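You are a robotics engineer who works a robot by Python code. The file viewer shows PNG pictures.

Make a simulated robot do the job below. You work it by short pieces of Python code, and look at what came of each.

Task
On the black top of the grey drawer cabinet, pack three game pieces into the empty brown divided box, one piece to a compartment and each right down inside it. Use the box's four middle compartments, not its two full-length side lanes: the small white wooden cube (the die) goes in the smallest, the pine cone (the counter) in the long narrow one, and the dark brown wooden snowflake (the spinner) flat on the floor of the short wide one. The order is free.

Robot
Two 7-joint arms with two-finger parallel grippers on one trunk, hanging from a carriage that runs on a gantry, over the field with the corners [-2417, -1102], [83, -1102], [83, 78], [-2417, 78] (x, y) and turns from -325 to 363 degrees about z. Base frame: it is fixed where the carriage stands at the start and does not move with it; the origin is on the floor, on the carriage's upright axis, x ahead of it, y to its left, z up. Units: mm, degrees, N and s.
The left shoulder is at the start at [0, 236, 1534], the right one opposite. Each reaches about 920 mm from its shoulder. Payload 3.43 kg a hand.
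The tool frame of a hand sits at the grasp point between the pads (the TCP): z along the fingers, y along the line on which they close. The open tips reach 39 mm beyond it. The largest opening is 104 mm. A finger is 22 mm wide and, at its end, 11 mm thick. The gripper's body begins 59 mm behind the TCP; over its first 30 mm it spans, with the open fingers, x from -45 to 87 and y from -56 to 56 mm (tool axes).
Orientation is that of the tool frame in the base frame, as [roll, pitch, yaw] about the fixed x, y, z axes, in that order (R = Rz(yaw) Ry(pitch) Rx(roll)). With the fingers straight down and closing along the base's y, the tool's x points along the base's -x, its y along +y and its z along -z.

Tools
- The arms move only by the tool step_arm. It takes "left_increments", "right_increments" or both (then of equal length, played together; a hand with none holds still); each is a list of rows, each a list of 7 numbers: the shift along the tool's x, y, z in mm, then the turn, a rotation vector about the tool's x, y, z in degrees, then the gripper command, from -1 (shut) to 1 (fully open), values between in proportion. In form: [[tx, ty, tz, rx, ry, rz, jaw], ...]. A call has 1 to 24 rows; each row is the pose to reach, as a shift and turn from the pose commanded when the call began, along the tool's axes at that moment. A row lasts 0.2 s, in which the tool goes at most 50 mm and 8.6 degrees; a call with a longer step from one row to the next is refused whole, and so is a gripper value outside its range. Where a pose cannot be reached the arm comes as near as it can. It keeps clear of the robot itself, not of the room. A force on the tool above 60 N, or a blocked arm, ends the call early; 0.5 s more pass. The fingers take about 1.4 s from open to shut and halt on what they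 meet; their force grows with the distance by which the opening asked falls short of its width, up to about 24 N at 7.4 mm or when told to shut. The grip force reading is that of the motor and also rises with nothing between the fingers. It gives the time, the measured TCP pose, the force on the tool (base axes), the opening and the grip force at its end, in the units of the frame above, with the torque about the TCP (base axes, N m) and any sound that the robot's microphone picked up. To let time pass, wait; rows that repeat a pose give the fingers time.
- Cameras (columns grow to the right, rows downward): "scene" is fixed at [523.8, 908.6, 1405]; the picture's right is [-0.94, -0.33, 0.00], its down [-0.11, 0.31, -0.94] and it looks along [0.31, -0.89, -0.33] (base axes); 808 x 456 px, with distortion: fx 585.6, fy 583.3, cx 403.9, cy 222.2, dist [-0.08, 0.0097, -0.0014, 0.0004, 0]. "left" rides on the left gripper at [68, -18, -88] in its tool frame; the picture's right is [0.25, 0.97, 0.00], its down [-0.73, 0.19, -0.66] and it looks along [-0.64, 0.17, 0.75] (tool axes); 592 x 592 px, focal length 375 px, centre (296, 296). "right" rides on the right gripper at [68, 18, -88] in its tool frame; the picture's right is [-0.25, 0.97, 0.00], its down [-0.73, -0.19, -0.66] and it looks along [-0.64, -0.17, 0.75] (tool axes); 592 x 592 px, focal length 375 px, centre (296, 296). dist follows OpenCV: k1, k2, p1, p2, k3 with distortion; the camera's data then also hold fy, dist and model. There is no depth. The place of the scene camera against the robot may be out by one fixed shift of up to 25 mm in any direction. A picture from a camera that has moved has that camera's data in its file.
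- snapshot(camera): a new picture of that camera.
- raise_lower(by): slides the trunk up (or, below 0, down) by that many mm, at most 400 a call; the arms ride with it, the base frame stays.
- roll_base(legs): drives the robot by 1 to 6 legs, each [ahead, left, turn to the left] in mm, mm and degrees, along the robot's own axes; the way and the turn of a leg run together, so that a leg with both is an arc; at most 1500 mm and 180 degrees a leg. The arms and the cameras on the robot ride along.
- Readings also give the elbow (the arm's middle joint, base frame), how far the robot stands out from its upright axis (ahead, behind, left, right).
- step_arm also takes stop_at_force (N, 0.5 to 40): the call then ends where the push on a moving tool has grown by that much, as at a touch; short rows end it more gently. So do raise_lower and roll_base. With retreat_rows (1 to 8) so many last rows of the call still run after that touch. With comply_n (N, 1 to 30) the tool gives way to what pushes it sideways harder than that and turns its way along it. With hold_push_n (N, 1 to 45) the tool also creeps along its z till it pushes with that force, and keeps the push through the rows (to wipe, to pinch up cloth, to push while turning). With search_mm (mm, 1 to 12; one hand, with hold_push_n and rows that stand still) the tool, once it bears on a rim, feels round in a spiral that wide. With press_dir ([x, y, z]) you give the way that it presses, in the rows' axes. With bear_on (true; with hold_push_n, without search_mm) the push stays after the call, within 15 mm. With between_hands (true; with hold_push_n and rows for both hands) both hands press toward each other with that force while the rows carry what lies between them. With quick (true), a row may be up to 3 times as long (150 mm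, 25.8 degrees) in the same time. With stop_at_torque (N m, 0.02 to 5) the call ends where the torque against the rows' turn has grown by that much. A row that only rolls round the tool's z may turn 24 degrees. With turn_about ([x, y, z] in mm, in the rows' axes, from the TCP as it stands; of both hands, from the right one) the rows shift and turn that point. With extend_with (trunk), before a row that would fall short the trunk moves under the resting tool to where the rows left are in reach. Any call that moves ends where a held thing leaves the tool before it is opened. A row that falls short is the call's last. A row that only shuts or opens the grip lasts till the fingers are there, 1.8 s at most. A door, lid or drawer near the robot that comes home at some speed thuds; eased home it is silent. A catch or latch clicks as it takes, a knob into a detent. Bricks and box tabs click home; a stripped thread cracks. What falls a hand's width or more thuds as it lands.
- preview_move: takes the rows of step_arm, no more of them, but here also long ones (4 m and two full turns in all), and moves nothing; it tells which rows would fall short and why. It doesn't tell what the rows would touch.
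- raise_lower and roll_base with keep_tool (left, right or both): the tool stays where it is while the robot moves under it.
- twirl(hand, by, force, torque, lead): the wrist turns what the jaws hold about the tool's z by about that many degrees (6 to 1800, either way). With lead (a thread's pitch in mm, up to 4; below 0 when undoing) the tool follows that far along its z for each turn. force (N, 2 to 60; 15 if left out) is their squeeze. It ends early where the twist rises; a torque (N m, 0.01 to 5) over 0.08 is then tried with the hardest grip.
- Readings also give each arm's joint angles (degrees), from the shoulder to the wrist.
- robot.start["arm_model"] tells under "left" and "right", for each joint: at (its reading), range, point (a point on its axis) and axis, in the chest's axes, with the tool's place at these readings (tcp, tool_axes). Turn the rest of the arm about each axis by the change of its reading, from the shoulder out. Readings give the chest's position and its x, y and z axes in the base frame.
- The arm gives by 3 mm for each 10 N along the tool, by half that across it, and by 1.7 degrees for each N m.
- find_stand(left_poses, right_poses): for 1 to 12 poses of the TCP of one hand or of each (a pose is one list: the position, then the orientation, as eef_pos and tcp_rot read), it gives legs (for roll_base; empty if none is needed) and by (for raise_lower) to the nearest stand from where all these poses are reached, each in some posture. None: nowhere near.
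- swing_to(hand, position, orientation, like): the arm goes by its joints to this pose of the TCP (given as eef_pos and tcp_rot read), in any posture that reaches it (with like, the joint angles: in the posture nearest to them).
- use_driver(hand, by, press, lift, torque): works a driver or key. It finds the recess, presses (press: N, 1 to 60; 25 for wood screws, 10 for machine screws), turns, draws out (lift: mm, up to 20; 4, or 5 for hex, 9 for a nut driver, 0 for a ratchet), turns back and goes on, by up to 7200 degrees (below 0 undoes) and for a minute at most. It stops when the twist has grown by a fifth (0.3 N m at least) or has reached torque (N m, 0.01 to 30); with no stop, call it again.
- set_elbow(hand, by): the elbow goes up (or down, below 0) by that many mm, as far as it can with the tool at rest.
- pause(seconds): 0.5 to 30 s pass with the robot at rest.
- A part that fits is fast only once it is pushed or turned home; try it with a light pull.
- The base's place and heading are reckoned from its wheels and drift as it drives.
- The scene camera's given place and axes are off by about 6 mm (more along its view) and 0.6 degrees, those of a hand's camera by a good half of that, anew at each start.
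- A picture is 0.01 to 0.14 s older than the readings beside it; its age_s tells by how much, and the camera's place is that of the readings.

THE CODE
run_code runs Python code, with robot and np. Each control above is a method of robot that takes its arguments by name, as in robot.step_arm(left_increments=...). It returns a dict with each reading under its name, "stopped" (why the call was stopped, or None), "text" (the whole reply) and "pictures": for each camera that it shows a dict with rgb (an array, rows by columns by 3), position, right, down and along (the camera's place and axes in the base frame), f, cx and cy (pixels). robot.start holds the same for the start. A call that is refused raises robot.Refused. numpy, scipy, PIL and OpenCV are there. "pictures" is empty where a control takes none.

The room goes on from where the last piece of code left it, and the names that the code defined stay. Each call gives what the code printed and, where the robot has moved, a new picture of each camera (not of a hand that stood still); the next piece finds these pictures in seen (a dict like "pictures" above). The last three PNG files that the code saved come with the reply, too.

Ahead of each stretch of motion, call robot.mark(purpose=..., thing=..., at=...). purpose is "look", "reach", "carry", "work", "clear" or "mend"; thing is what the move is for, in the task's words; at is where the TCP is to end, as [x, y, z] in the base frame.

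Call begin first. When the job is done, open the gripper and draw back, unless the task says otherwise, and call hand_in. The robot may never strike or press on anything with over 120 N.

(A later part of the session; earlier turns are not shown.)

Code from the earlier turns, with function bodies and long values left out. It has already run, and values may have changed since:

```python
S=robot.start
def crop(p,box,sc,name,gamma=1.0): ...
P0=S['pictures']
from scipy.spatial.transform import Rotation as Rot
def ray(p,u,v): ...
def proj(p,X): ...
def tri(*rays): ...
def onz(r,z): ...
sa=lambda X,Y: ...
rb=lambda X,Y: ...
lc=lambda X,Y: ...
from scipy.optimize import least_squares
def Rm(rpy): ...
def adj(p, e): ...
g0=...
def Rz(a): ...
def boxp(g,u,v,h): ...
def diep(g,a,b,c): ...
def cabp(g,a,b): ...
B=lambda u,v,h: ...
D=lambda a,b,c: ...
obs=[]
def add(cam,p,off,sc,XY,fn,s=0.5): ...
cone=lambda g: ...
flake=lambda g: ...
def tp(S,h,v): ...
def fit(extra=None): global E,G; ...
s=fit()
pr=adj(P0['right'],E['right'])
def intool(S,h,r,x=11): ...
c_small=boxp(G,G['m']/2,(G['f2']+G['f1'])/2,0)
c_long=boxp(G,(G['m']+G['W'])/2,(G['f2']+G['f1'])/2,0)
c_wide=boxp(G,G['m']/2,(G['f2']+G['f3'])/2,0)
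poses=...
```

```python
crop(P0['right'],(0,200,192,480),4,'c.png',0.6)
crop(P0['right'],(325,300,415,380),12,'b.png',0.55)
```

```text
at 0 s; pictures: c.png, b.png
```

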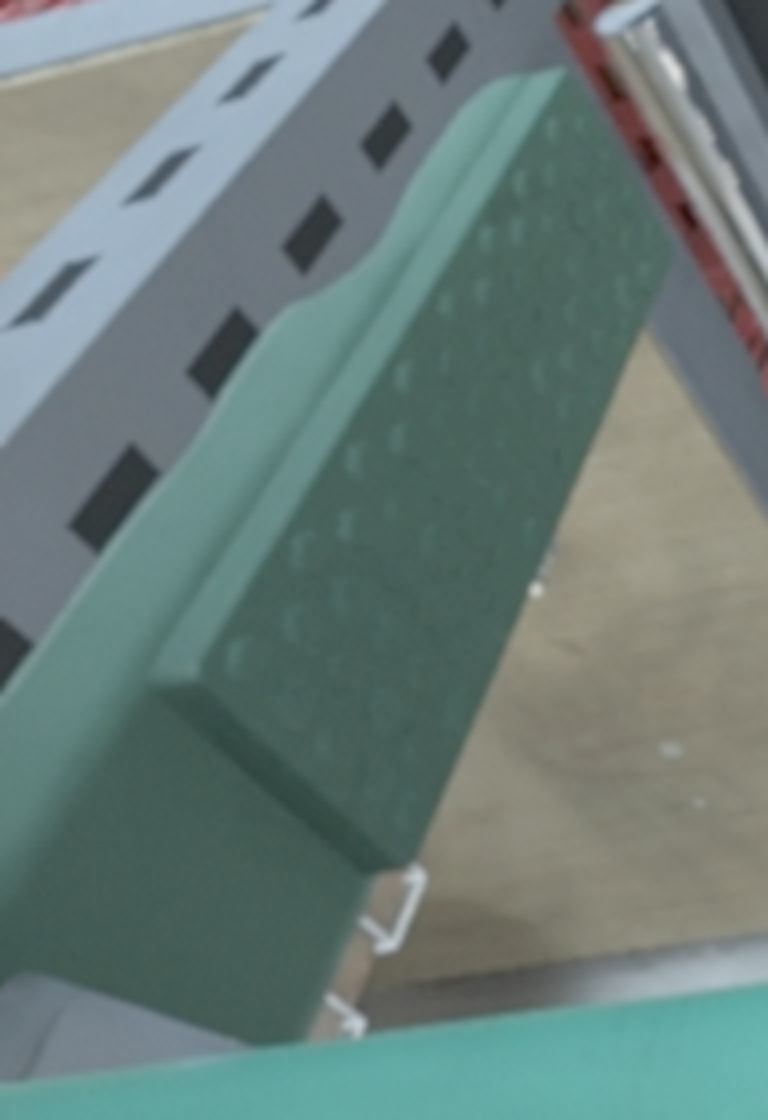

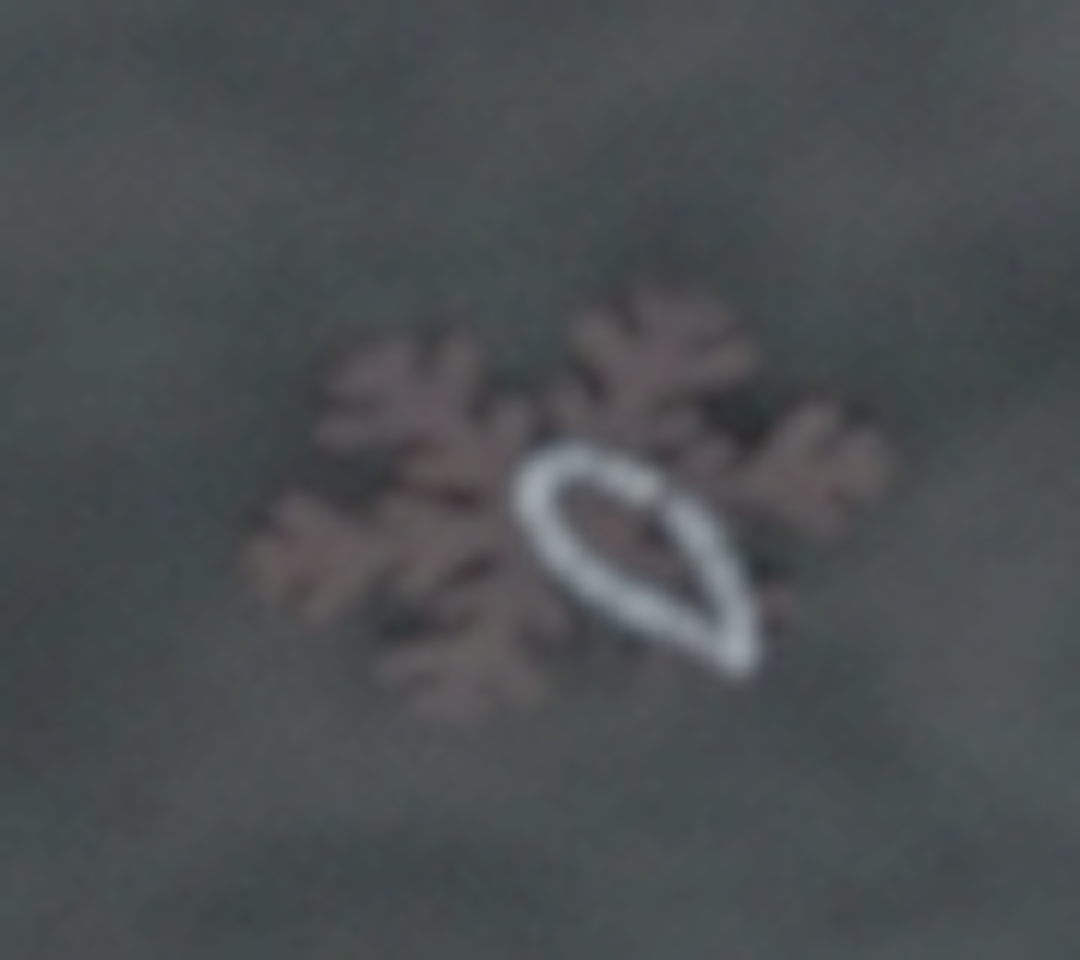

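```python
g0.update(pw=11,pz=-25,pg=52,pt=39)
def PAD(S,h,sx,sy,tip): return lambda g: tp(S,h,(sx*g['pw'],sy*g['pg'],g['pt'] if tip else g['pz']))
for h,off,XY,a in [('left',(400,190),(215,95),(1,1,1)),('left',(400,190),(627,768),(1,1,0)),('left',(400,190),(97,290),(-1,1,1)),('left',(400,190),(385,968),(-1,1,0)),
 ('left',(0,110),(536,96),(1,-1,1)),('left',(0,110),(544,353),(-1,-1,1)),('left',(0,110),(90,1004),(-1,-1,0)),
 ('right',(420,120),(72,89),(1,1,1)),('right',(420,120),(512,630),(1,1,0)),('right',(420,120),(72,326),(-1,1,1)),('right',(420,120),(445,920),(-1,1,0)),
 ('right',(0,200),(567,65),(1,-1,1)),('right',(0,200),(198,682),(1,-1,0)),('right',(0,200),(678,255),(-1,-1,1)),('right',(0,200),(408,868),(-1,-1,0))]:
    add(h,P0[h],off,4,XY,PAD(S,h,*a),0.8)
def fit(extra=None,show=None):
    global G,E
    nm=list(g0.keys())
    def unpack(x): return dict(zip(nm,x[:len(nm)])),{c:x[len(nm)+6*i:len(nm)+6*i+6] for i,c in enumerate(['scene','left','right'])}
    def res(x):
        g,e=unpack(x); r=[]; cache={}
        for cam,p,uv,fn,s in obs:
            if id(p) not in cache: cache[id(p)]=adj(p,e[cam])
            r+=list((proj(cache[id(p)],fn(g))[0]-uv)/s)
        r+=list(e['scene']/np.array([14,14,25,.4,.4,.4]))
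        for c in ['left','right']: r+=list(e[c]/np.array([2.5,2.5,12,.3,.3,.3]))
        r+=[(g['pw']-11)/.5,(g['pg']-52)/.4,(g['pt']-39)/.7]
        if extra: r+=list(extra(g))
        return np.array(r)
    s=least_squares(res,np.r_[[G.get(k,g0[k]) for k in nm],E['scene'],E['left'],E['right']],loss='soft_l1',f_scale=2)
    G,E=unpack(s.x); sd=np.sqrt(np.diag(np.linalg.pinv(s.jac.T@s.jac)))
    print({k:(round(float(G[k]),1),round(float(d),1)) for k,d in zip(nm,sd)}); print({k:np.round(v,2).tolist() for k,v in E.items()}); print('rms',np.sqrt((s.fun**2).mean()))
    return s
s=fit(); print(s.fun)
for h,off,pts in [('left',(400,190),[(215,97),(625,765),(680,775),(290,110),(340,160),(400,255),(450,320),(520,355),(620,500),(690,585),(768,690)]),
   ('right',(420,120),[(73,90),(512,628),(590,610),(190,65),(240,100),(300,165),(345,205),(435,208),(555,325),(688,420)])]:
    for XY in pts: print(h,XY,intool(S,h,ray(adj(P0[h],E[h]),off[0]+XY[0]/4,off[1]+XY[1]/4),10.5))
for nm,ps in [('die',poses[:4]),('flake',poses[7:]),('cone',poses[4:7]),('cone1',poses[5:6]),('cone2',[[910,300,1020,180,0,175]])]:
  for h in ['left','right']:
    print(nm,h,robot.find_stand(**{h+'_poses':ps})['text'].replace('\n',' '))
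```

```text
{'bx': (785.5, 1.9), 'by': (126.3, 1.2), 'byaw': (-5.4, 0.2), 'zt': (957.6, 1.4), 'H': (55.8, 0.4), 'L': (277.6, 1.3), 'W': (217.2, 1.5), 'f3': (58.3, 0.6), 'f2': (153.3, 0.8), 'f1': (219.8, 1.0), 'm': (78.2, 0.7), 'dx': (644.4, 1.2), 'dy': (165.2, 0.9), 'dyaw': (-8.2, 1.0), 'ds': (19.2, 0.3), 'cx': (837.8, 2.7), 'cy': (44.7, 1.8), 'cz': (1011.1, 2.2), 'sx': (841.3, 3.0), 'sy': (-41.4, 1.7), 'kx0': (574.8, 1.8), 'ky0': (-202.3, 2.6), 'kyaw': (-0.0, 0.3), 'kW': (464.9, 4.2), 'kL': (679.5, 3.9), 'kz': (965.6, 2.6), 'pw': (10.5, 0.1), 'pz': (-29.6, 0.8), 'pg': (52.2, 0.4), 'pt': (38.8, 0.7)}
{'scene': [-3.3, 7.18, -31.78, -0.02, 0.05, 0.23], 'left': [0.94, -1.43, 15.81, -0.49, -0.51, -0.04], 'right': [0.16, 1.12, 7.51, -0.15, 0.05, 0.07]}
rms 0.8316498471326521
[-1.7  0.7 -1.6 -0.  -1.5  0.2 -2.2 -0.1  1.2  0.1  1.8  0.1  2.1  0.9
 -0.3 -0.4  0.6 -0.9  1.3  0.4  0.4  0.3  3.4  1.1  0.4 -0.6 -1.  -0.9
 -1.  -0.5 -1.4 -0.2 -0.7 -0.2 -0.4  0.1 -0.5  0.1 -0.2  0.7 -0.1 -0.7
  0.4 -1.4  0.9 -0.8  0.4  1.3  0.6  0.6 -0.8  0.5  0.1 -1.1  0.3 -0.9
  1.2  0.1 -0.5  0.4  0.  -0.5 -0.3  0.3  0.4 -0.4 -0.4  0.4  0.1  0.4
 -0.5  1.1  0.6  0.1  0.  -1.3  0.5  0.9  0.   1.  -2.8  0.3 -0.5 -1.1
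  0.3  0.6  0.   0.5  0.1 -0.1 -0.3 -0.   0.4 -0.1 -0.7 -0.5  0.7 -0.2
 -0.   0.1 -0.4  0.1  0.  -0.3  0.5 -0.6 -0.3  0.3  0.8  0.6  0.6 -0.7
 -0.6  0.3  0.2  0.7 -0.  -1.   1.  -0.1 -0.5  0.5 -0.1  1.6 -0.6 -0.9
 -0.9 -1.3  1.1  1.1 -0.2  0.5 -1.3 -0.1  0.1  0.6  0.4 -0.6  1.3 -1.6
 -1.7 -0.1  0.1  0.4  0.6 -0.5  0.2  0.2 -1.1  0.6 -0.3]
left (215, 97) [10.5 52.2 38.3]
left (625, 765) [ 10.5  52.1 -29.6]
left (680, 775) [ 10.5  55.4 -29.6]
left (290, 110) [10.5 59.7 39.5]
left (340, 160) [10.5 61.5 32.1]
left (400, 255) [10.5 60.8 18.3]
left (450, 320) [10.5 61.3 10.4]
left (520, 355) [10.5 65.7  7.8]
left (620, 500) [10.5 65.2 -7. ]
left (690, 585) [ 10.5  65.9 -14.1]
left (768, 690) [ 10.5  66.  -22. ]
right (73, 90) [10.5 52.3 38.9]
right (512, 628) [ 10.5  52.2 -29.8]
right (590, 610) [ 10.5  55.5 -29.6]
right (190, 65) [10.5 60.9 38.1]
right (240, 100) [10.5 61.7 29.9]
right (300, 165) [10.5 61.3 17.8]
right (345, 205) [10.5 61.5 11.1]
right (435, 208) [10.5 65.6  8.1]
right (555, 325) [10.5 65.  -7.2]
right (688, 420) [ 10.5  66.  -17.7]
die left legs: [[83.3, 74.7, 0.0], [0.0, 0.0, -60.0]] by: -100.0
die right legs: [[83.3, 74.7, 0.0], [0.0, 0.0, 90.0]] by: -100.0
flake left legs: [[83.3, 0.0, 0.0], [0.0, 0.0, -60.0]] by: -300.0
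flake right legs: [[83.3, 74.7, 0.0], [0.0, 0.0, 90.0]] by: -200.0
cone left legs: [[83.3, 74.7, 0.0], [0.0, 0.0, -60.0]] by: -300.0
cone right legs: [[83.3, 74.7, 0.0], [0.0, 0.0, 90.0]] by: -200.0
cone1 left legs: [[83.3, 74.7, 0.0], [0.0, 0.0, -60.0]] by: -300.0
cone1 right legs: [[83.3, 74.7, 0.0], [0.0, 0.0, 90.0]] by: -300.0
cone2 left legs: [[83.3, 74.7, 0.0], [0.0, 0.0, -60.0]] by: -300.0
cone2 right legs: [[83.3, 74.7, 0.0], [0.0, 0.0, 90.0]] by: -300.0
at 0 s; pictures: scene
```

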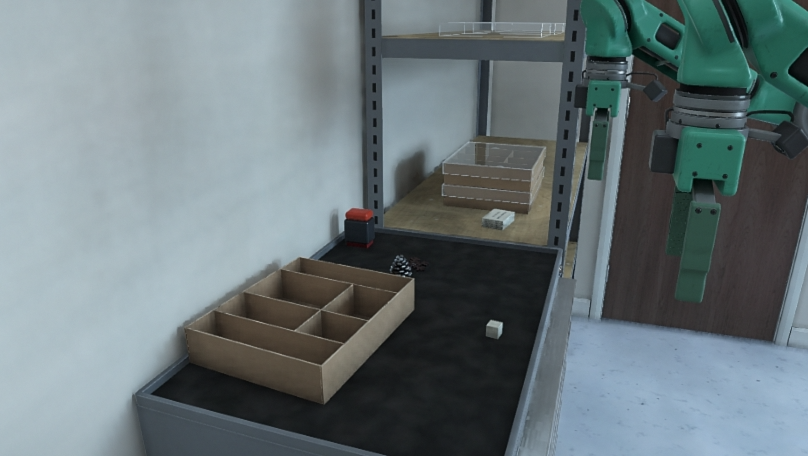

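```python
AM=S['arm_model']
def fk(h,q):
    m=AM[h]; R=np.eye(3); t=np.zeros(3); pts=[]
    for i in range(7):
        p=np.array(m['point'][i]); a=np.array(m['axis'][i]); a=a/np.linalg.norm(a)
        pts.append(R@p+t)
        Ri=Rot.from_rotvec(a*np.radians(q[i]-m['at'][i])).as_matrix()
        t=R@(p-Ri@p)+t; R=R@Ri
    return R@np.array(m['tcp'])+t, R@np.array(m['tool_axes']).T, pts
def ik(h,stand,pos,R,q0=None):
    x,y,hd,z=stand; Rc=Rz(hd); pl=Rc.T@(np.array(pos)-[x,y,z]); Rl=Rc.T@R
    lo,hi=np.array(AM[h]['range']).T
    q0=np.clip(np.array(AM[h]['at'] if q0 is None else q0),lo+.1,hi-.1)
    def r(q):
        p,Rr,_=fk(h,q); return np.r_[p-pl,np.degrees(Rot.from_matrix(Rl.T@Rr).as_rotvec())*5,(q-q0)*.005]
    s=least_squares(r,q0,bounds=(lo,hi))
    return s.x,np.linalg.norm(s.fun[:6]),[Rc@p+[x,y,z] for p in fk(h,s.x)[2]]
def down(yaw): return Rm([180,0,180+yaw])
tg=[('pre',[600,190,1130],-8),('dieH',[644,165,1070],-8),('die',[644,165,1003],-8),('smallH',[842,308,1080],-5),('small',[842,308,1003],-5),('coneH',[836,45,1080],0),('cone',[836,45,1003],0),('longH',[925,300,1080],-95),('long',[925,300,1005],-95),('long+',[925,300,1005],85),('flake',[841,-41,1000],0),('wide',[834,228,1003],-5)]
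for st in [(83,75,-60,1384),(83,75,-55,1364),(83,75,-65,1364)]:
    print(st)
    for n,p,yw in tg:
        q,e,pts=ik('left',st,p,down(yw)); print(n,q,round(e,1),pts[3])
print(tri(ray(P0['scene'],566,246),ray(P0['right'],150,215)))
crop(P0['scene'],(520,0,620,300),4,'a.png',0.7)
crop(P0['right'],(0,30,260,380),3,'b.png',0.7)
```

```text
(83, 75, -60, 1384)
pre [ 59.5 -66.   95.   89.6 105.7 164.   98.2] 3.7 [ 250.8  193.3 1195. ]
dieH [ 55.5 -40.8  70.8  88.  105.7 164.  102.2] 0.0 [ 295.1  192.3 1140.4]
die [ 55.5 -28.1  42.4 100.4 115.6 153.1 112. ] 0.0 [ 287.4  192.9 1094. ]
smallH [ 71.7  18.6  38.4  57.2 116.7 151.8 100. ] 0.0 [ 490.7  235.1 1174.2]
small [ 71.7  17.1  31.7  56.9 130.2 134.1 113.5] 0.0 [ 477.2  232.3 1151.3]
coneH [ 44.9  21.2  32.9  61.  114.7 154.1 129.8] 0.0 [ 491.4  137.9 1168.8]
cone [ 44.9  18.6  28.8  58.7 129.8 134.7 144.9] 0.0 [ 476.6  141.9 1149.1]
longH [ 69.5  41.9  26.7  35.4 132.3 131.1  27.8] 0.0 [ 555.7  238.  1239.6]
long [ 69.5  42.1  19.2  34.5 140.3 117.8  35.8] 0.0 [ 551.8  237.3 1219.2]
long+ [ 70.9  49.3 -13.1  74.5 105.  164.  172. ] 96.2 [ 531.4  240.  1170.6]
flake [ 37.1  27.9  23.4  51.2 133.9 128.5 156.8] 0.0 [ 494.9  105.2 1169.4]
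wide [ 63.7  12.5  33.5  61.4 128.2 137.1 119.5] 0.0 [ 464.2  204.3 1140.7]
(83, 75, -55, 1364)
pre [ 51.4 -64.   95.   89.7 105.7 164.  101.3] 16.9 [ 246.3  212.2 1173.9]
dieH [ 48.  -42.3  80.4  79.9 105.7 164.  104.7] 0.0 [ 296.7  207.8 1140.4]
die [ 48.  -26.3  46.   97.4 109.3 160.2 108.3] 0.0 [ 294.3  208.1 1079.5]
smallH [ 64.8  21.4  38.9  55.1 113.7 155.3  98.9] 0.0 [ 491.2  247.4 1166.2]
small [ 64.8  19.5  31.9  56.1 128.  137.3 113.2] 0.0 [ 477.   244.9 1140. ]
coneH [ 38.5  26.2  31.6  58.  113.  156.  129.5] 0.0 [ 495.1  145.6 1164.6]
cone [ 38.5  23.2  27.7  56.2 128.5 136.6 145. ] 0.0 [ 480.3  150.  1142.5]
longH [ 62.9  45.9  25.2  33.7 131.4 132.4  28.5] 0.0 [ 554.8  248.8 1234.6]
long [ 62.9  45.4  18.2  33.3 139.4 119.5  36.5] 0.0 [ 550.2  248.1 1212.1]
long+ [ 64.4  51.6 -13.1  73.1 104.7 164.  172. ] 94.7 [ 529.5  252.3 1160.4]
flake [ 31.   33.4  21.5  48.1 133.5 129.2 157.5] 0.0 [ 498.   111.6 1166.7]
wide [ 56.8  15.5  33.4  60.1 125.9 140.2 119.1] 0.0 [ 466.   216.3 1130.3]
(83, 75, -65, 1364)
pre [ 67.9 -66.   94.   92.6 105.7 164.   94.8] 20.2 [ 258.1  172.7 1173. ]
dieH [ 63.4 -48.4  80.9  85.6 105.7 164.   99.3] 0.0 [ 294.2  174.7 1140.4]
die [ 63.4 -31.6  47.1 101.4 109.8 159.6 103.4] 0.0 [ 291.4  174.8 1080.5]
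smallH [ 78.7  17.3  42.9  56.1 111.8 157.4  93. ] 0.0 [ 497.8  223.8 1161.7]
small [ 78.7  15.9  34.2  58.5 126.6 139.2 107.9] 0.0 [ 483.6  220.3 1133.5]
coneH [ 51.5  18.   37.9  62.2 105.7 164.  119.2] 0.0 [ 495.8  126.8 1150.4]
cone [ 51.5  15.5  31.6  62.5 124.9 141.6 138.4] 0.0 [ 479.   130.8 1125.9]
longH [ 76.3  40.   30.9  35.8 129.2 135.7  22.9] 0.0 [ 560.6  227.3 1222.6]
long [ 76.3  39.1  23.6  36.4 137.4 122.9  31.1] 0.0 [ 554.5  226.  1197.5]
long+ [ 77.4  50.  -13.   75.1 105.  164.  172. ] 78.5 [ 541.9  228.4 1153.3]
flake [ 43.4  23.7  26.9  56.  129.1 135.7 150.7] 0.0 [ 495.6   95.9 1142.5]
wide [ 70.7  10.7  36.1  63.5 123.9 142.8 113.3] 0.0 [ 469.6  191.8 1121.9]
(array([ 582.4, -216.9,  981.5]), [5.9, 5.9])
at 0 s; pictures: a.png, b.png
```

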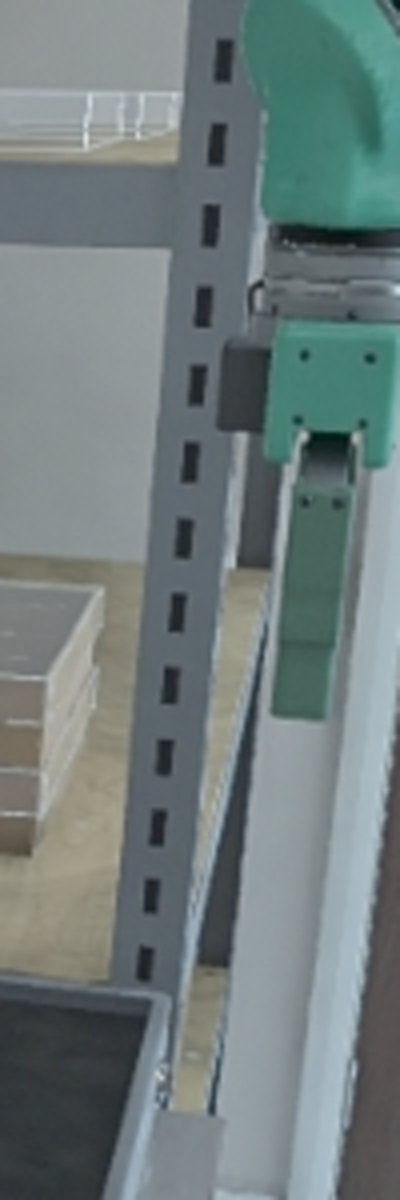

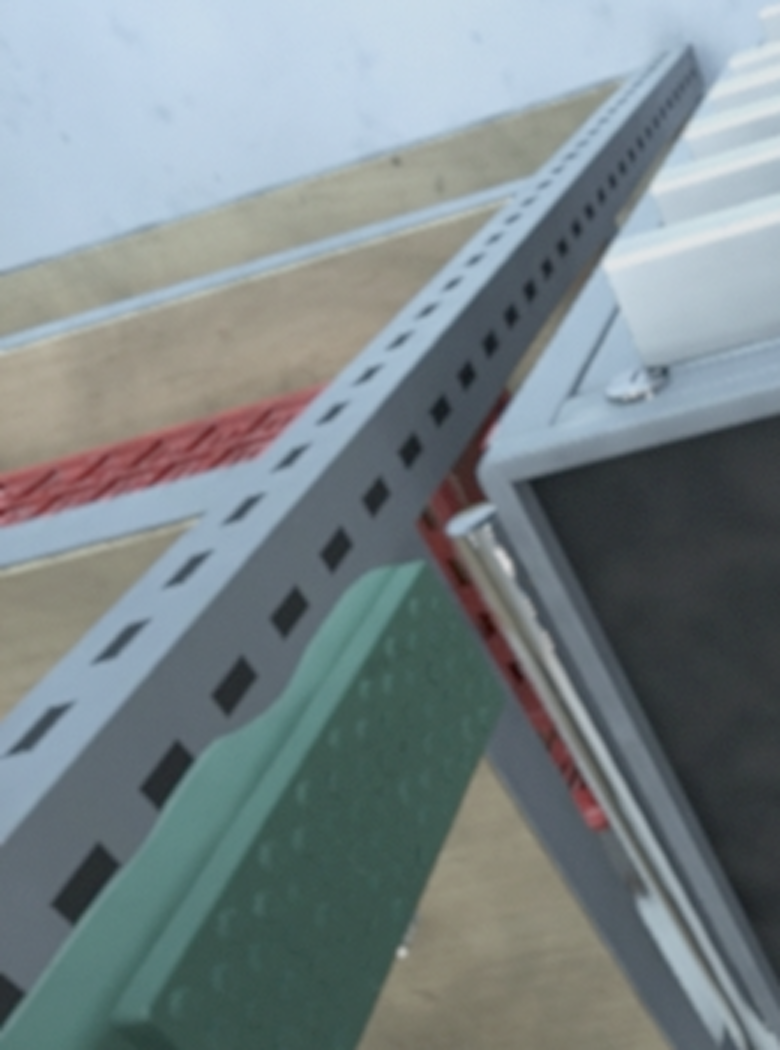

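```python
from scipy.spatial.transform import Slerp
from scipy.interpolate import PchipInterpolator
last=S; LOG=[]
def jaw(w): return float(np.clip(w/52.-1,-1,1))
def rep(r,h='left'):
    global last
    last=r; LOG.append(r)
    print('t',r['time_s'],'stopped',r['stopped'],'| pos',r[h+'_eef_pos'],'rot',r[h+'_tcp_rot'],'F',r[h+'_ft_force'],'w',r[h+'_gripper_width'],'g',r[h+'_grasp_force'],'\n  q',r[h+'_joint angles'],'base',r['robot x, y, heading'],'chest',r['chest position'],[ (k,v) for k,v in r.items() if 'sound' in k])
    return r
def rows_for(P,Rs,ws,h='left'):
    p0=np.array(last[h+'_eef_pos']); R0=Rm(last[h+'_tcp_rot'])
    return [[*map(float,R0.T@(p-p0)),*map(float,np.degrees(Rot.from_matrix(R0.T@R).as_rotvec())),jaw(w)] for p,R,w in zip(P,Rs,ws)]
def path(pos,R,w,n=None,via=(),h='left',step=32,rspan=(0,1)):
    # smooth Bezier through control points `via`, eased at both ends
    from math import comb
    p0=np.array(last[h+'_eef_pos']); R0=Rm(last[h+'_tcp_rot'])
    C=np.array([p0,*via,pos],float); k=len(C)-1
    t=np.linspace(0,1,200); Q=sum(comb(k,i)*((1-t)**(k-i)*t**i)[:,None]*C[i] for i in range(k+1))
    L=np.r_[0,np.cumsum(np.linalg.norm(np.diff(Q,axis=0),axis=1))]+1e-9*t
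    ang=np.degrees(Rot.from_matrix(R0.T@R).magnitude())
    if n is None: n=int(min(24,max(2,np.ceil(max(L[-1]/step,ang/(rspan[1]-rspan[0])/7.5)*1.5))))
    u=np.arange(1,n+1)/n; u=0.25*u+0.75*(3*u**2-2*u**3)
    P=np.stack([np.interp(u*L[-1],L,Q[:,i]) for i in range(3)],1)
    Rs=Slerp([0,1],Rot.from_matrix([R0,R]))(np.clip((u-rspan[0])/(rspan[1]-rspan[0]),0,1)).as_matrix()
    return rows_for(P,Rs,[w]*n,h)
rows=path([635,167,1206],down(-8),60)
print(robot.preview_move(left_increments=rows)['text'])
robot.mark(purpose='reach',thing='small white wooden cube (the die)',at=[644,165,1000])
r=rep(robot.step_arm(left_increments=rows)); print(r['pictures'].keys())
```

```text
every row is in reach
t 3.1 stopped None | pos [635.5, 168.2, 1206.7] rot [-179.7, -0.3, 171.8] F [0.0, -0.5, -0.1] w 59.5 g 0.0 
  q [-6.0, 39.5, 24.2, 39.6, 133.0, 130.4, 130.7] base [0.2, 1.9, 0.3] chest [0.4, 0.3, 1534.2] []
dict_keys([])
at 3 s; pictures: scene, left
```

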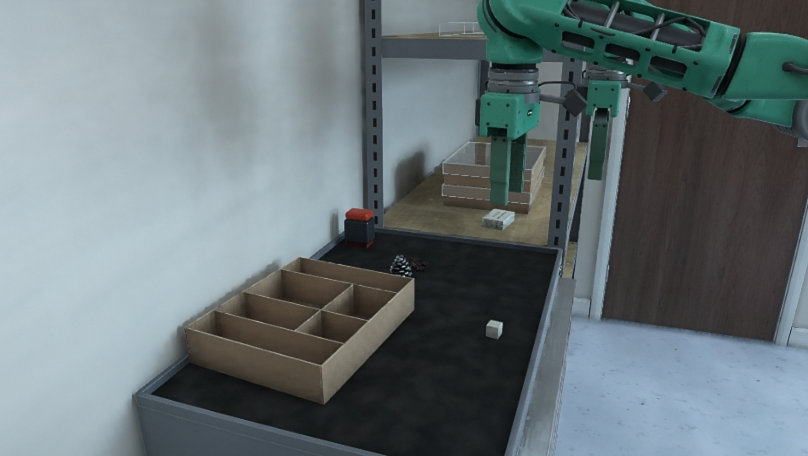

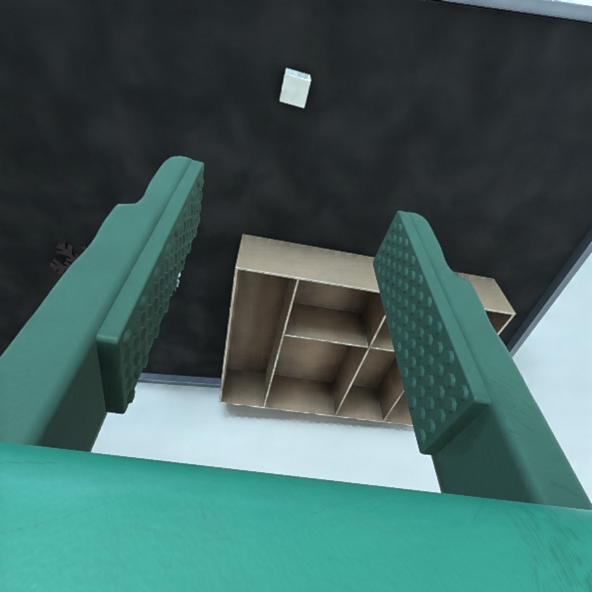

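```python
P1=dict(seen); S1=last
print({a:b for a,b in P1['left'].items() if a!='rgb'})
crop(P1['left'],(205,220,535,440),4,'a.png',0.8)
crop(P1['left'],(270,58,325,118),14,'b.png',1.3)
crop(P1['left'],(80,140,510,470),3,'c.png',0.8)
```

```text
{'position': array([ 565.1,  162. , 1295.6]), 'right': array([-0.1,  1. , -0. ]), 'down': array([0.8, 0.1, 0.7]), 'along': array([ 0.6,  0.1, -0.8]), 'f': 375.0, 'cx': 296.0, 'cy': 296.0, 'age_s': 0.112}
at 3 s; pictures: a.png, b.png, c.png
```

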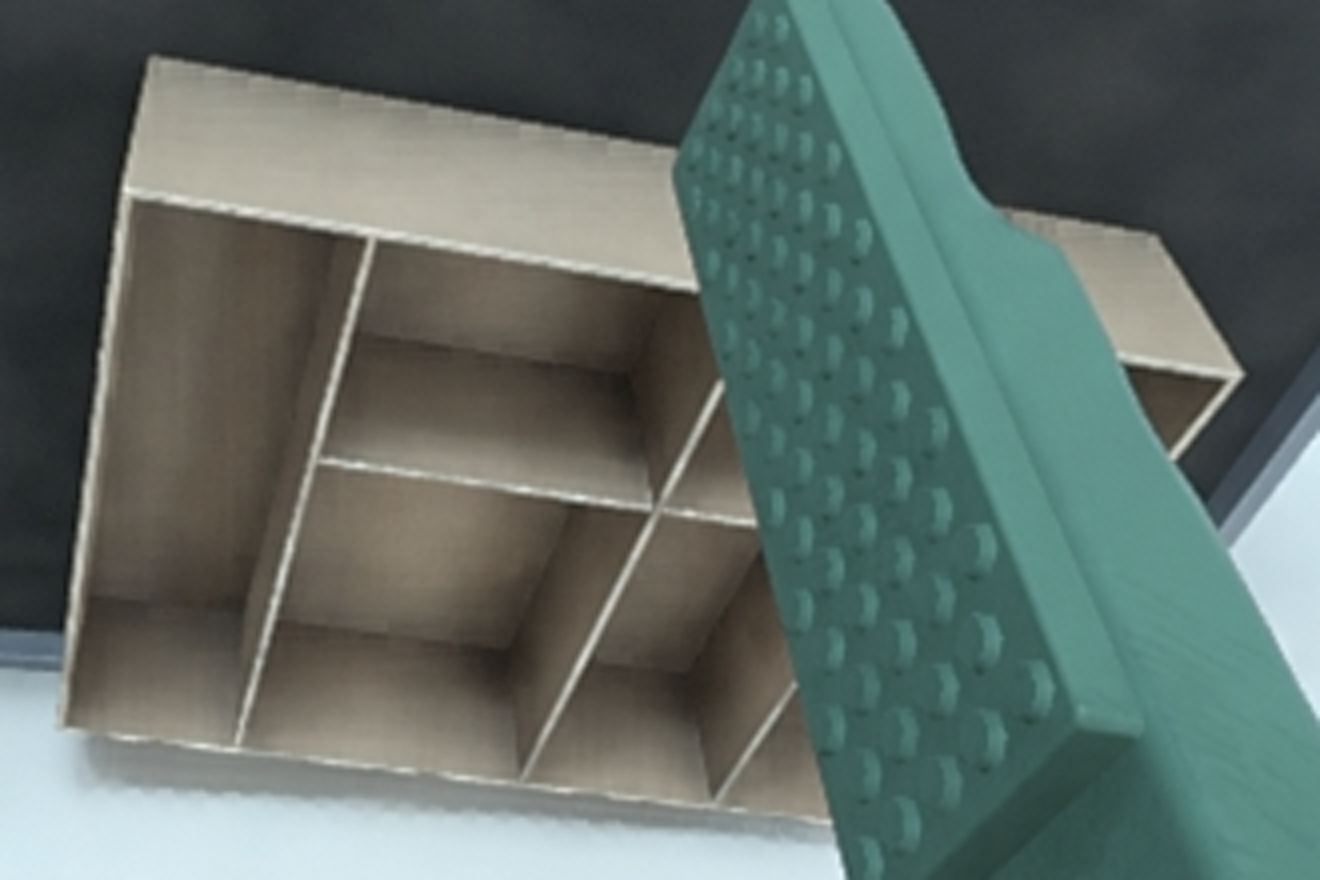

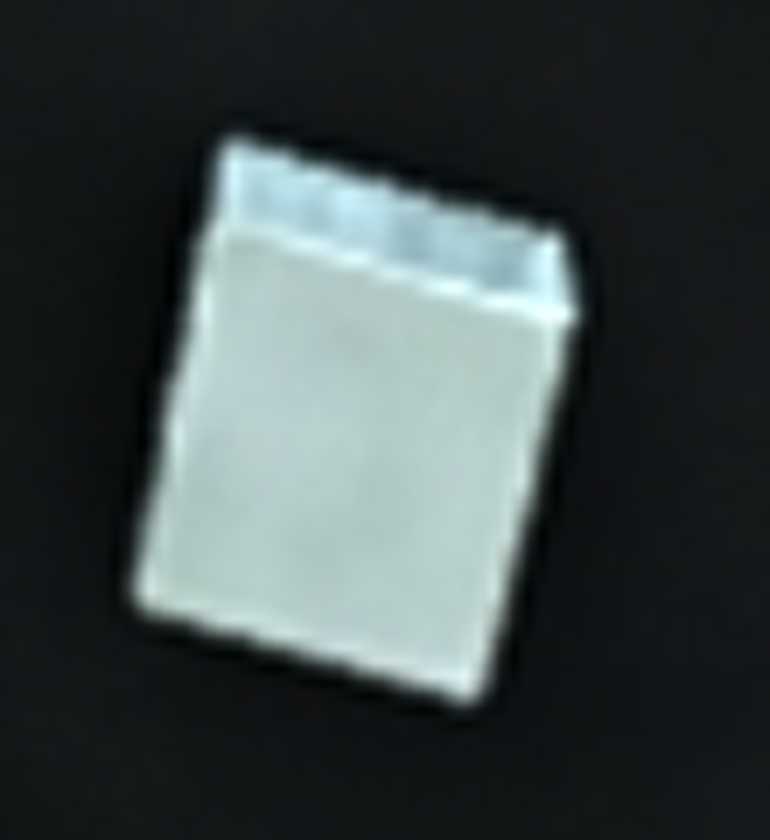

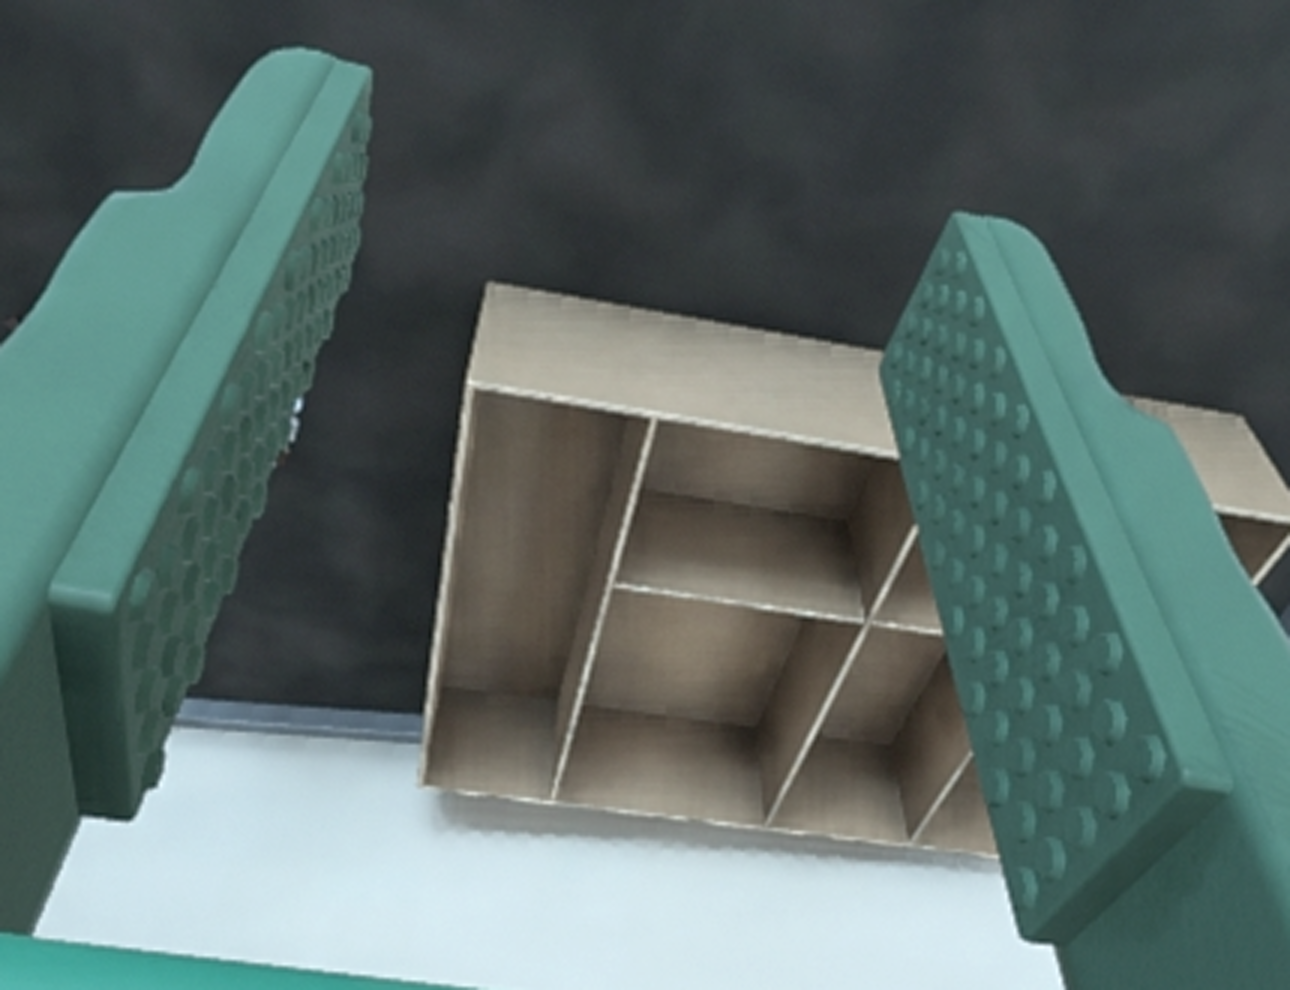

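```python
g0.update(fl=3,ext60=8,pg60=30)
pl=P1['left']
for XY,fn in [((128,194),B(0,0,'H')),((152,56),B(-1,-1,0)),((373,234),B(0,'f3','H')),((1238,374),B(0,'L','H')),((1158,234),lambda g:boxp(g,-1,g['L']+1,0)),((315,461),B('m','f3','H')),((657,509),B('m','f2','H')),
   ((63,727),B('W',0,'H')),((239,747),B('W','f3','H')),((523,782),B('W','f2','H')),((715,806),B('W','f1','H'))]:
    add('left',pl,(205,220),4,XY,fn,0.4)
add('left',pl,(205,220),4,(628,372),lambda g:boxp(g,g['m']-1,g['f2']-1,g['fl']),1)
add('left',pl,(205,220),4,(508,648),lambda g:boxp(g,g['W']-1,g['f2']-1,g['fl']),1)
for XY,fn in [((222,135),D(-1,-1,0)),((562,230),D(-1,1,0)),((208,220),D(-1,-1,1)),((577,320),D(-1,1,1)),((130,605),D(1,-1,1)),((480,706),D(1,1,1))]:
    add('left',pl,(270,58),14,XY,fn)
def PAD2(S,sx,sy,tip,e,w): return lambda g: tp(S,'left',(sx*g['pw'],sy*g[w],(g['pt'] if tip else g['pz'])+g[e]))
for XY,a in [((955,211),(1,1,1)),((880,367),(-1,1,1)),((1183,783),(1,1,0)),((1022,940),(-1,1,0)),((371,67),(1,-1,1)),((112,606),(1,-1,0)),((133,820),(-1,-1,0))]:
    add('left',pl,(80,140),3,XY,PAD2(S1,*a,'ext60','pg60'),0.8)
s=fit(); print(s.fun[-75:])
```

```text
{'bx': (779.9, 0.7), 'by': (131.3, 0.5), 'byaw': (-5.0, 0.1), 'zt': (961.0, 1.1), 'H': (54.9, 0.3), 'L': (273.2, 0.6), 'W': (213.3, 0.6), 'f3': (56.4, 0.3), 'f2': (150.2, 0.4), 'f1': (216.2, 0.5), 'm': (76.9, 0.4), 'dx': (640.9, 0.5), 'dy': (167.3, 0.3), 'dyaw': (-7.6, 0.6), 'ds': (19.0, 0.2), 'cx': (832.9, 1.9), 'cy': (48.2, 1.6), 'cz': (1013.6, 2.0), 'sx': (836.8, 2.5), 'sy': (-37.1, 1.4), 'kx0': (573.7, 1.7), 'ky0': (-198.7, 2.3), 'kyaw': (0.2, 0.2), 'kW': (455.5, 3.2), 'kL': (675.4, 3.2), 'kz': (968.9, 2.3), 'pw': (10.5, 0.1), 'pz': (-30.5, 0.7), 'pg': (52.6, 0.4), 'pt': (39.0, 0.6), 'fl': (2.7, 1.3), 'ext60': (-7.3, 0.2), 'pg60': (31.1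, 0.3)}
{'scene': [3.1, 10.07, -23.38, 0.1, -0.11, -0.01], 'left': [-1.02, -0.69, 14.92, -0.3, -0.07, -0.04], 'right': [-1.1, 1.98, 6.16, 0.09, 0.63, -0.06]}
rms 1.4122643631568887
[ 0.9  1.4 -0.3 -0.4 -0.6  1.   1.6 -0.   0.3  0.7 -1.  -0.1 -0.   0.
  0.9  0.7 -1.5  0.1 -0.3  0.7 -0.4 -0.4 -0.4 -1.3  0.7  0.1  0.3 -0.3
 -0.2  0.3  0.4  1.   0.5 -1.3 -0.5 -0.6  0.   0.7 -0.4 -0.  -2.3  2.8
 -2.4  1.5 -2.4 -0.9 -2.  -0.6 -2.8  2.3 -1.3  0.  -3.  -0.2  0.2  0.7
 -0.9  0.2 -0.3 -0.  -0.4 -0.3  1.2 -1.  -0.2 -0.1 -0.4  0.8  0.5  0.3
  2.1 -0.2 -1.   1.4 -0. ]
at 3 s; pictures: none, as the robot has not moved
```

```python
def leg(a,b):
    th=b[2]-a[2]; d=Rz(-(a[2]+th/2))@np.array([b[0]-a[0],b[1]-a[1],0]); k=np.sinc(th/360)
    return [float(d[0]/k),float(d[1]/k),float(th)]
a=last['robot x, y, heading']; m_=(2,66,-35); b=(80,72,-60)
legs=[leg(a,m_),leg(m_,b)]; print(legs)
robot.mark(purpose='reach',thing='small white wooden cube (the die)',at=[641,167,995])
r=rep(robot.roll_base(legs=legs,keep_tool='left')); print(r['text'])
```

```text
[[-17.67525371101291, 62.70735969012376, -35.3], [48.65744172475549, 62.05224806770035, -25.0]]
t 12.3 stopped None | pos [634.8, 169.8, 1208.6] rot [180.0, 0.1, 171.8] F [0.1, -0.8, -0.7] w 59.5 g 0.1 
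  q [57.3, -41.0, 66.7, 91.3, 109.8, 159.7, 104.3] base [79.2, 66.9, -60.2] chest [79.3, 68.5, 1535.7] []
time_s: 12.3
left_eef_pos: [634.8, 169.8, 1208.6]
left_tcp_rot: [180.0, 0.1, 171.8]
left_ft_force: [0.1, -0.8, -0.7]
left_wrist_torque: [0.01, 0.03, 0.02]
left_gripper_width: 59.5
left_grasp_force: 0.1
left_joint angles: [57.3, -41.0, 66.7, 91.3, 109.8, 159.7, 104.3]
left_elbow: [281.6, 186.6, 1284.8]
right_eef_pos: [284.8, -417.1, 1207.5]
right_tcp_rot: [-180.0, 0.0, 119.9]
right_ft_force: [0.0, -0.2, -0.4]
right_wrist_torque: [0.01, 0.0, -0.01]
right_gripper_width: 104.1
right_grasp_force: 0.2
right_joint angles: [-18.2, 32.3, -1.9, 87.4, 106.5, 163.1, 124.7]
right_elbow: [25.8, -183.0, 1280.7]
trunk travel left (down, up): [-549.0, 91.0]
robot x, y, heading: [79.2, 66.9, -60.2]
stands out: [587.0, 141.0, 593.0, 325.0]
chest position: [79.3, 68.5, 1535.7]
chest axes: [[0.498, -0.8672, -0.0001], [0.8672, 0.498, 0.0001], [0.0, -0.0001, 1.0]]
at 12 s; pictures: scene, right
```

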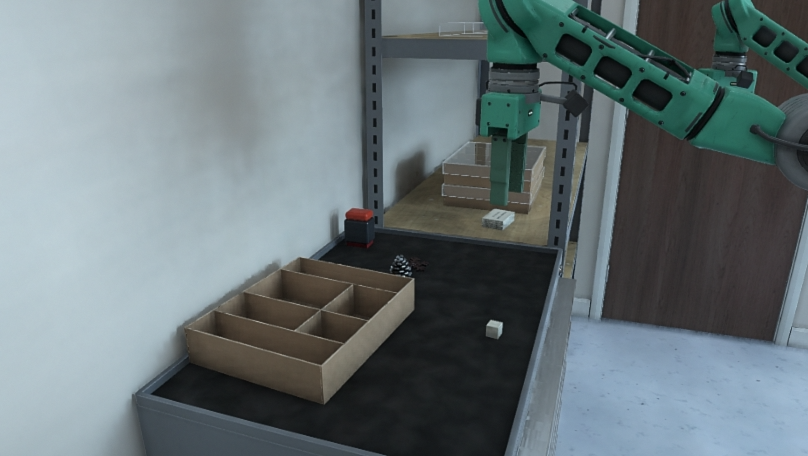

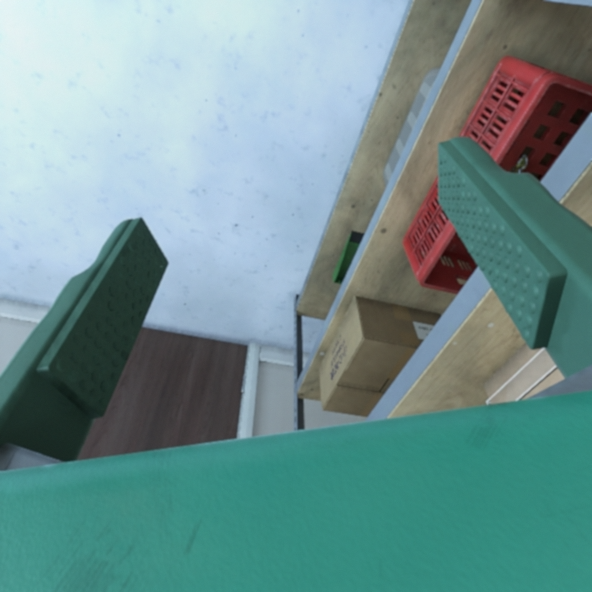

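```python
r=robot.snapshot(camera='left'); P2=dict(r['pictures']); P2['scene']=seen['scene']; S2=last
robot.mark(purpose='reach',thing='small white wooden cube (the die)',at=[635,170,1048])
r=rep(robot.raise_lower(by=-160))
```

```text
t 14.8 stopped None | pos [634.7, 169.0, 1047.8] rot [180.0, 0.1, 171.8] F [0.1, 0.7, -0.2] w 59.5 g 0.0 
  q [57.3, -41.0, 66.6, 91.5, 109.6, 159.8, 104.2] base [79.2, 66.9, -60.2] chest [79.5, 68.5, 1377.1] []
at 15 s; pictures: scene, right, left
```

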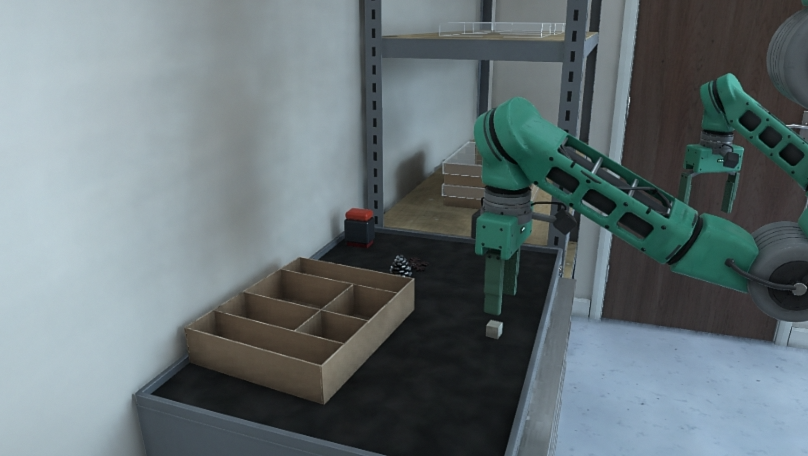

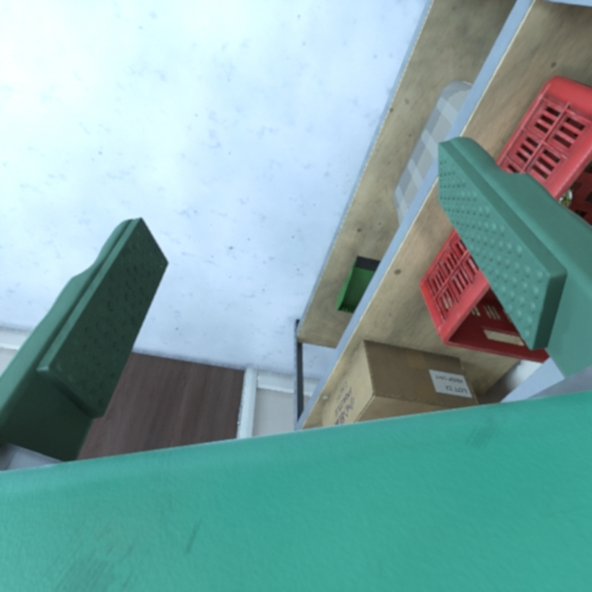

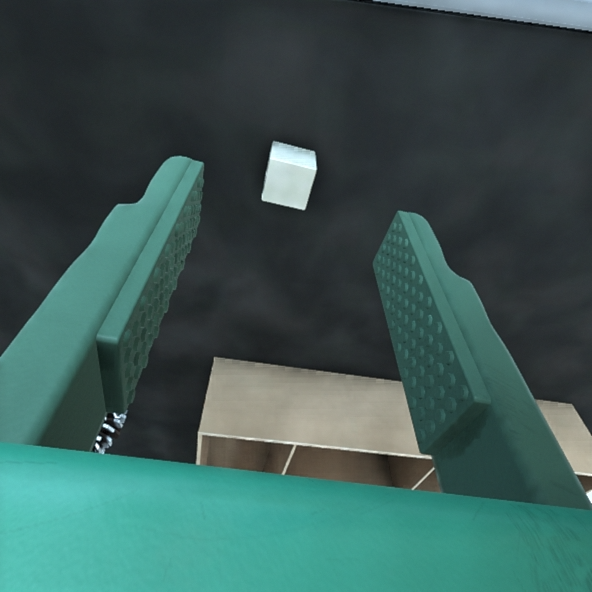

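```python
P3=dict(seen); S3=last
crop(P2['left'],(205,60,535,440),4,'a.png',0.9)
crop(P3['left'],(250,130,330,220),10,'b.png',1.8)
crop(P3['left'],(180,340,592,510),3.5,'c.png',1.0)
```

```text
at 15 s; pictures: a.png, b.png, c.png
```

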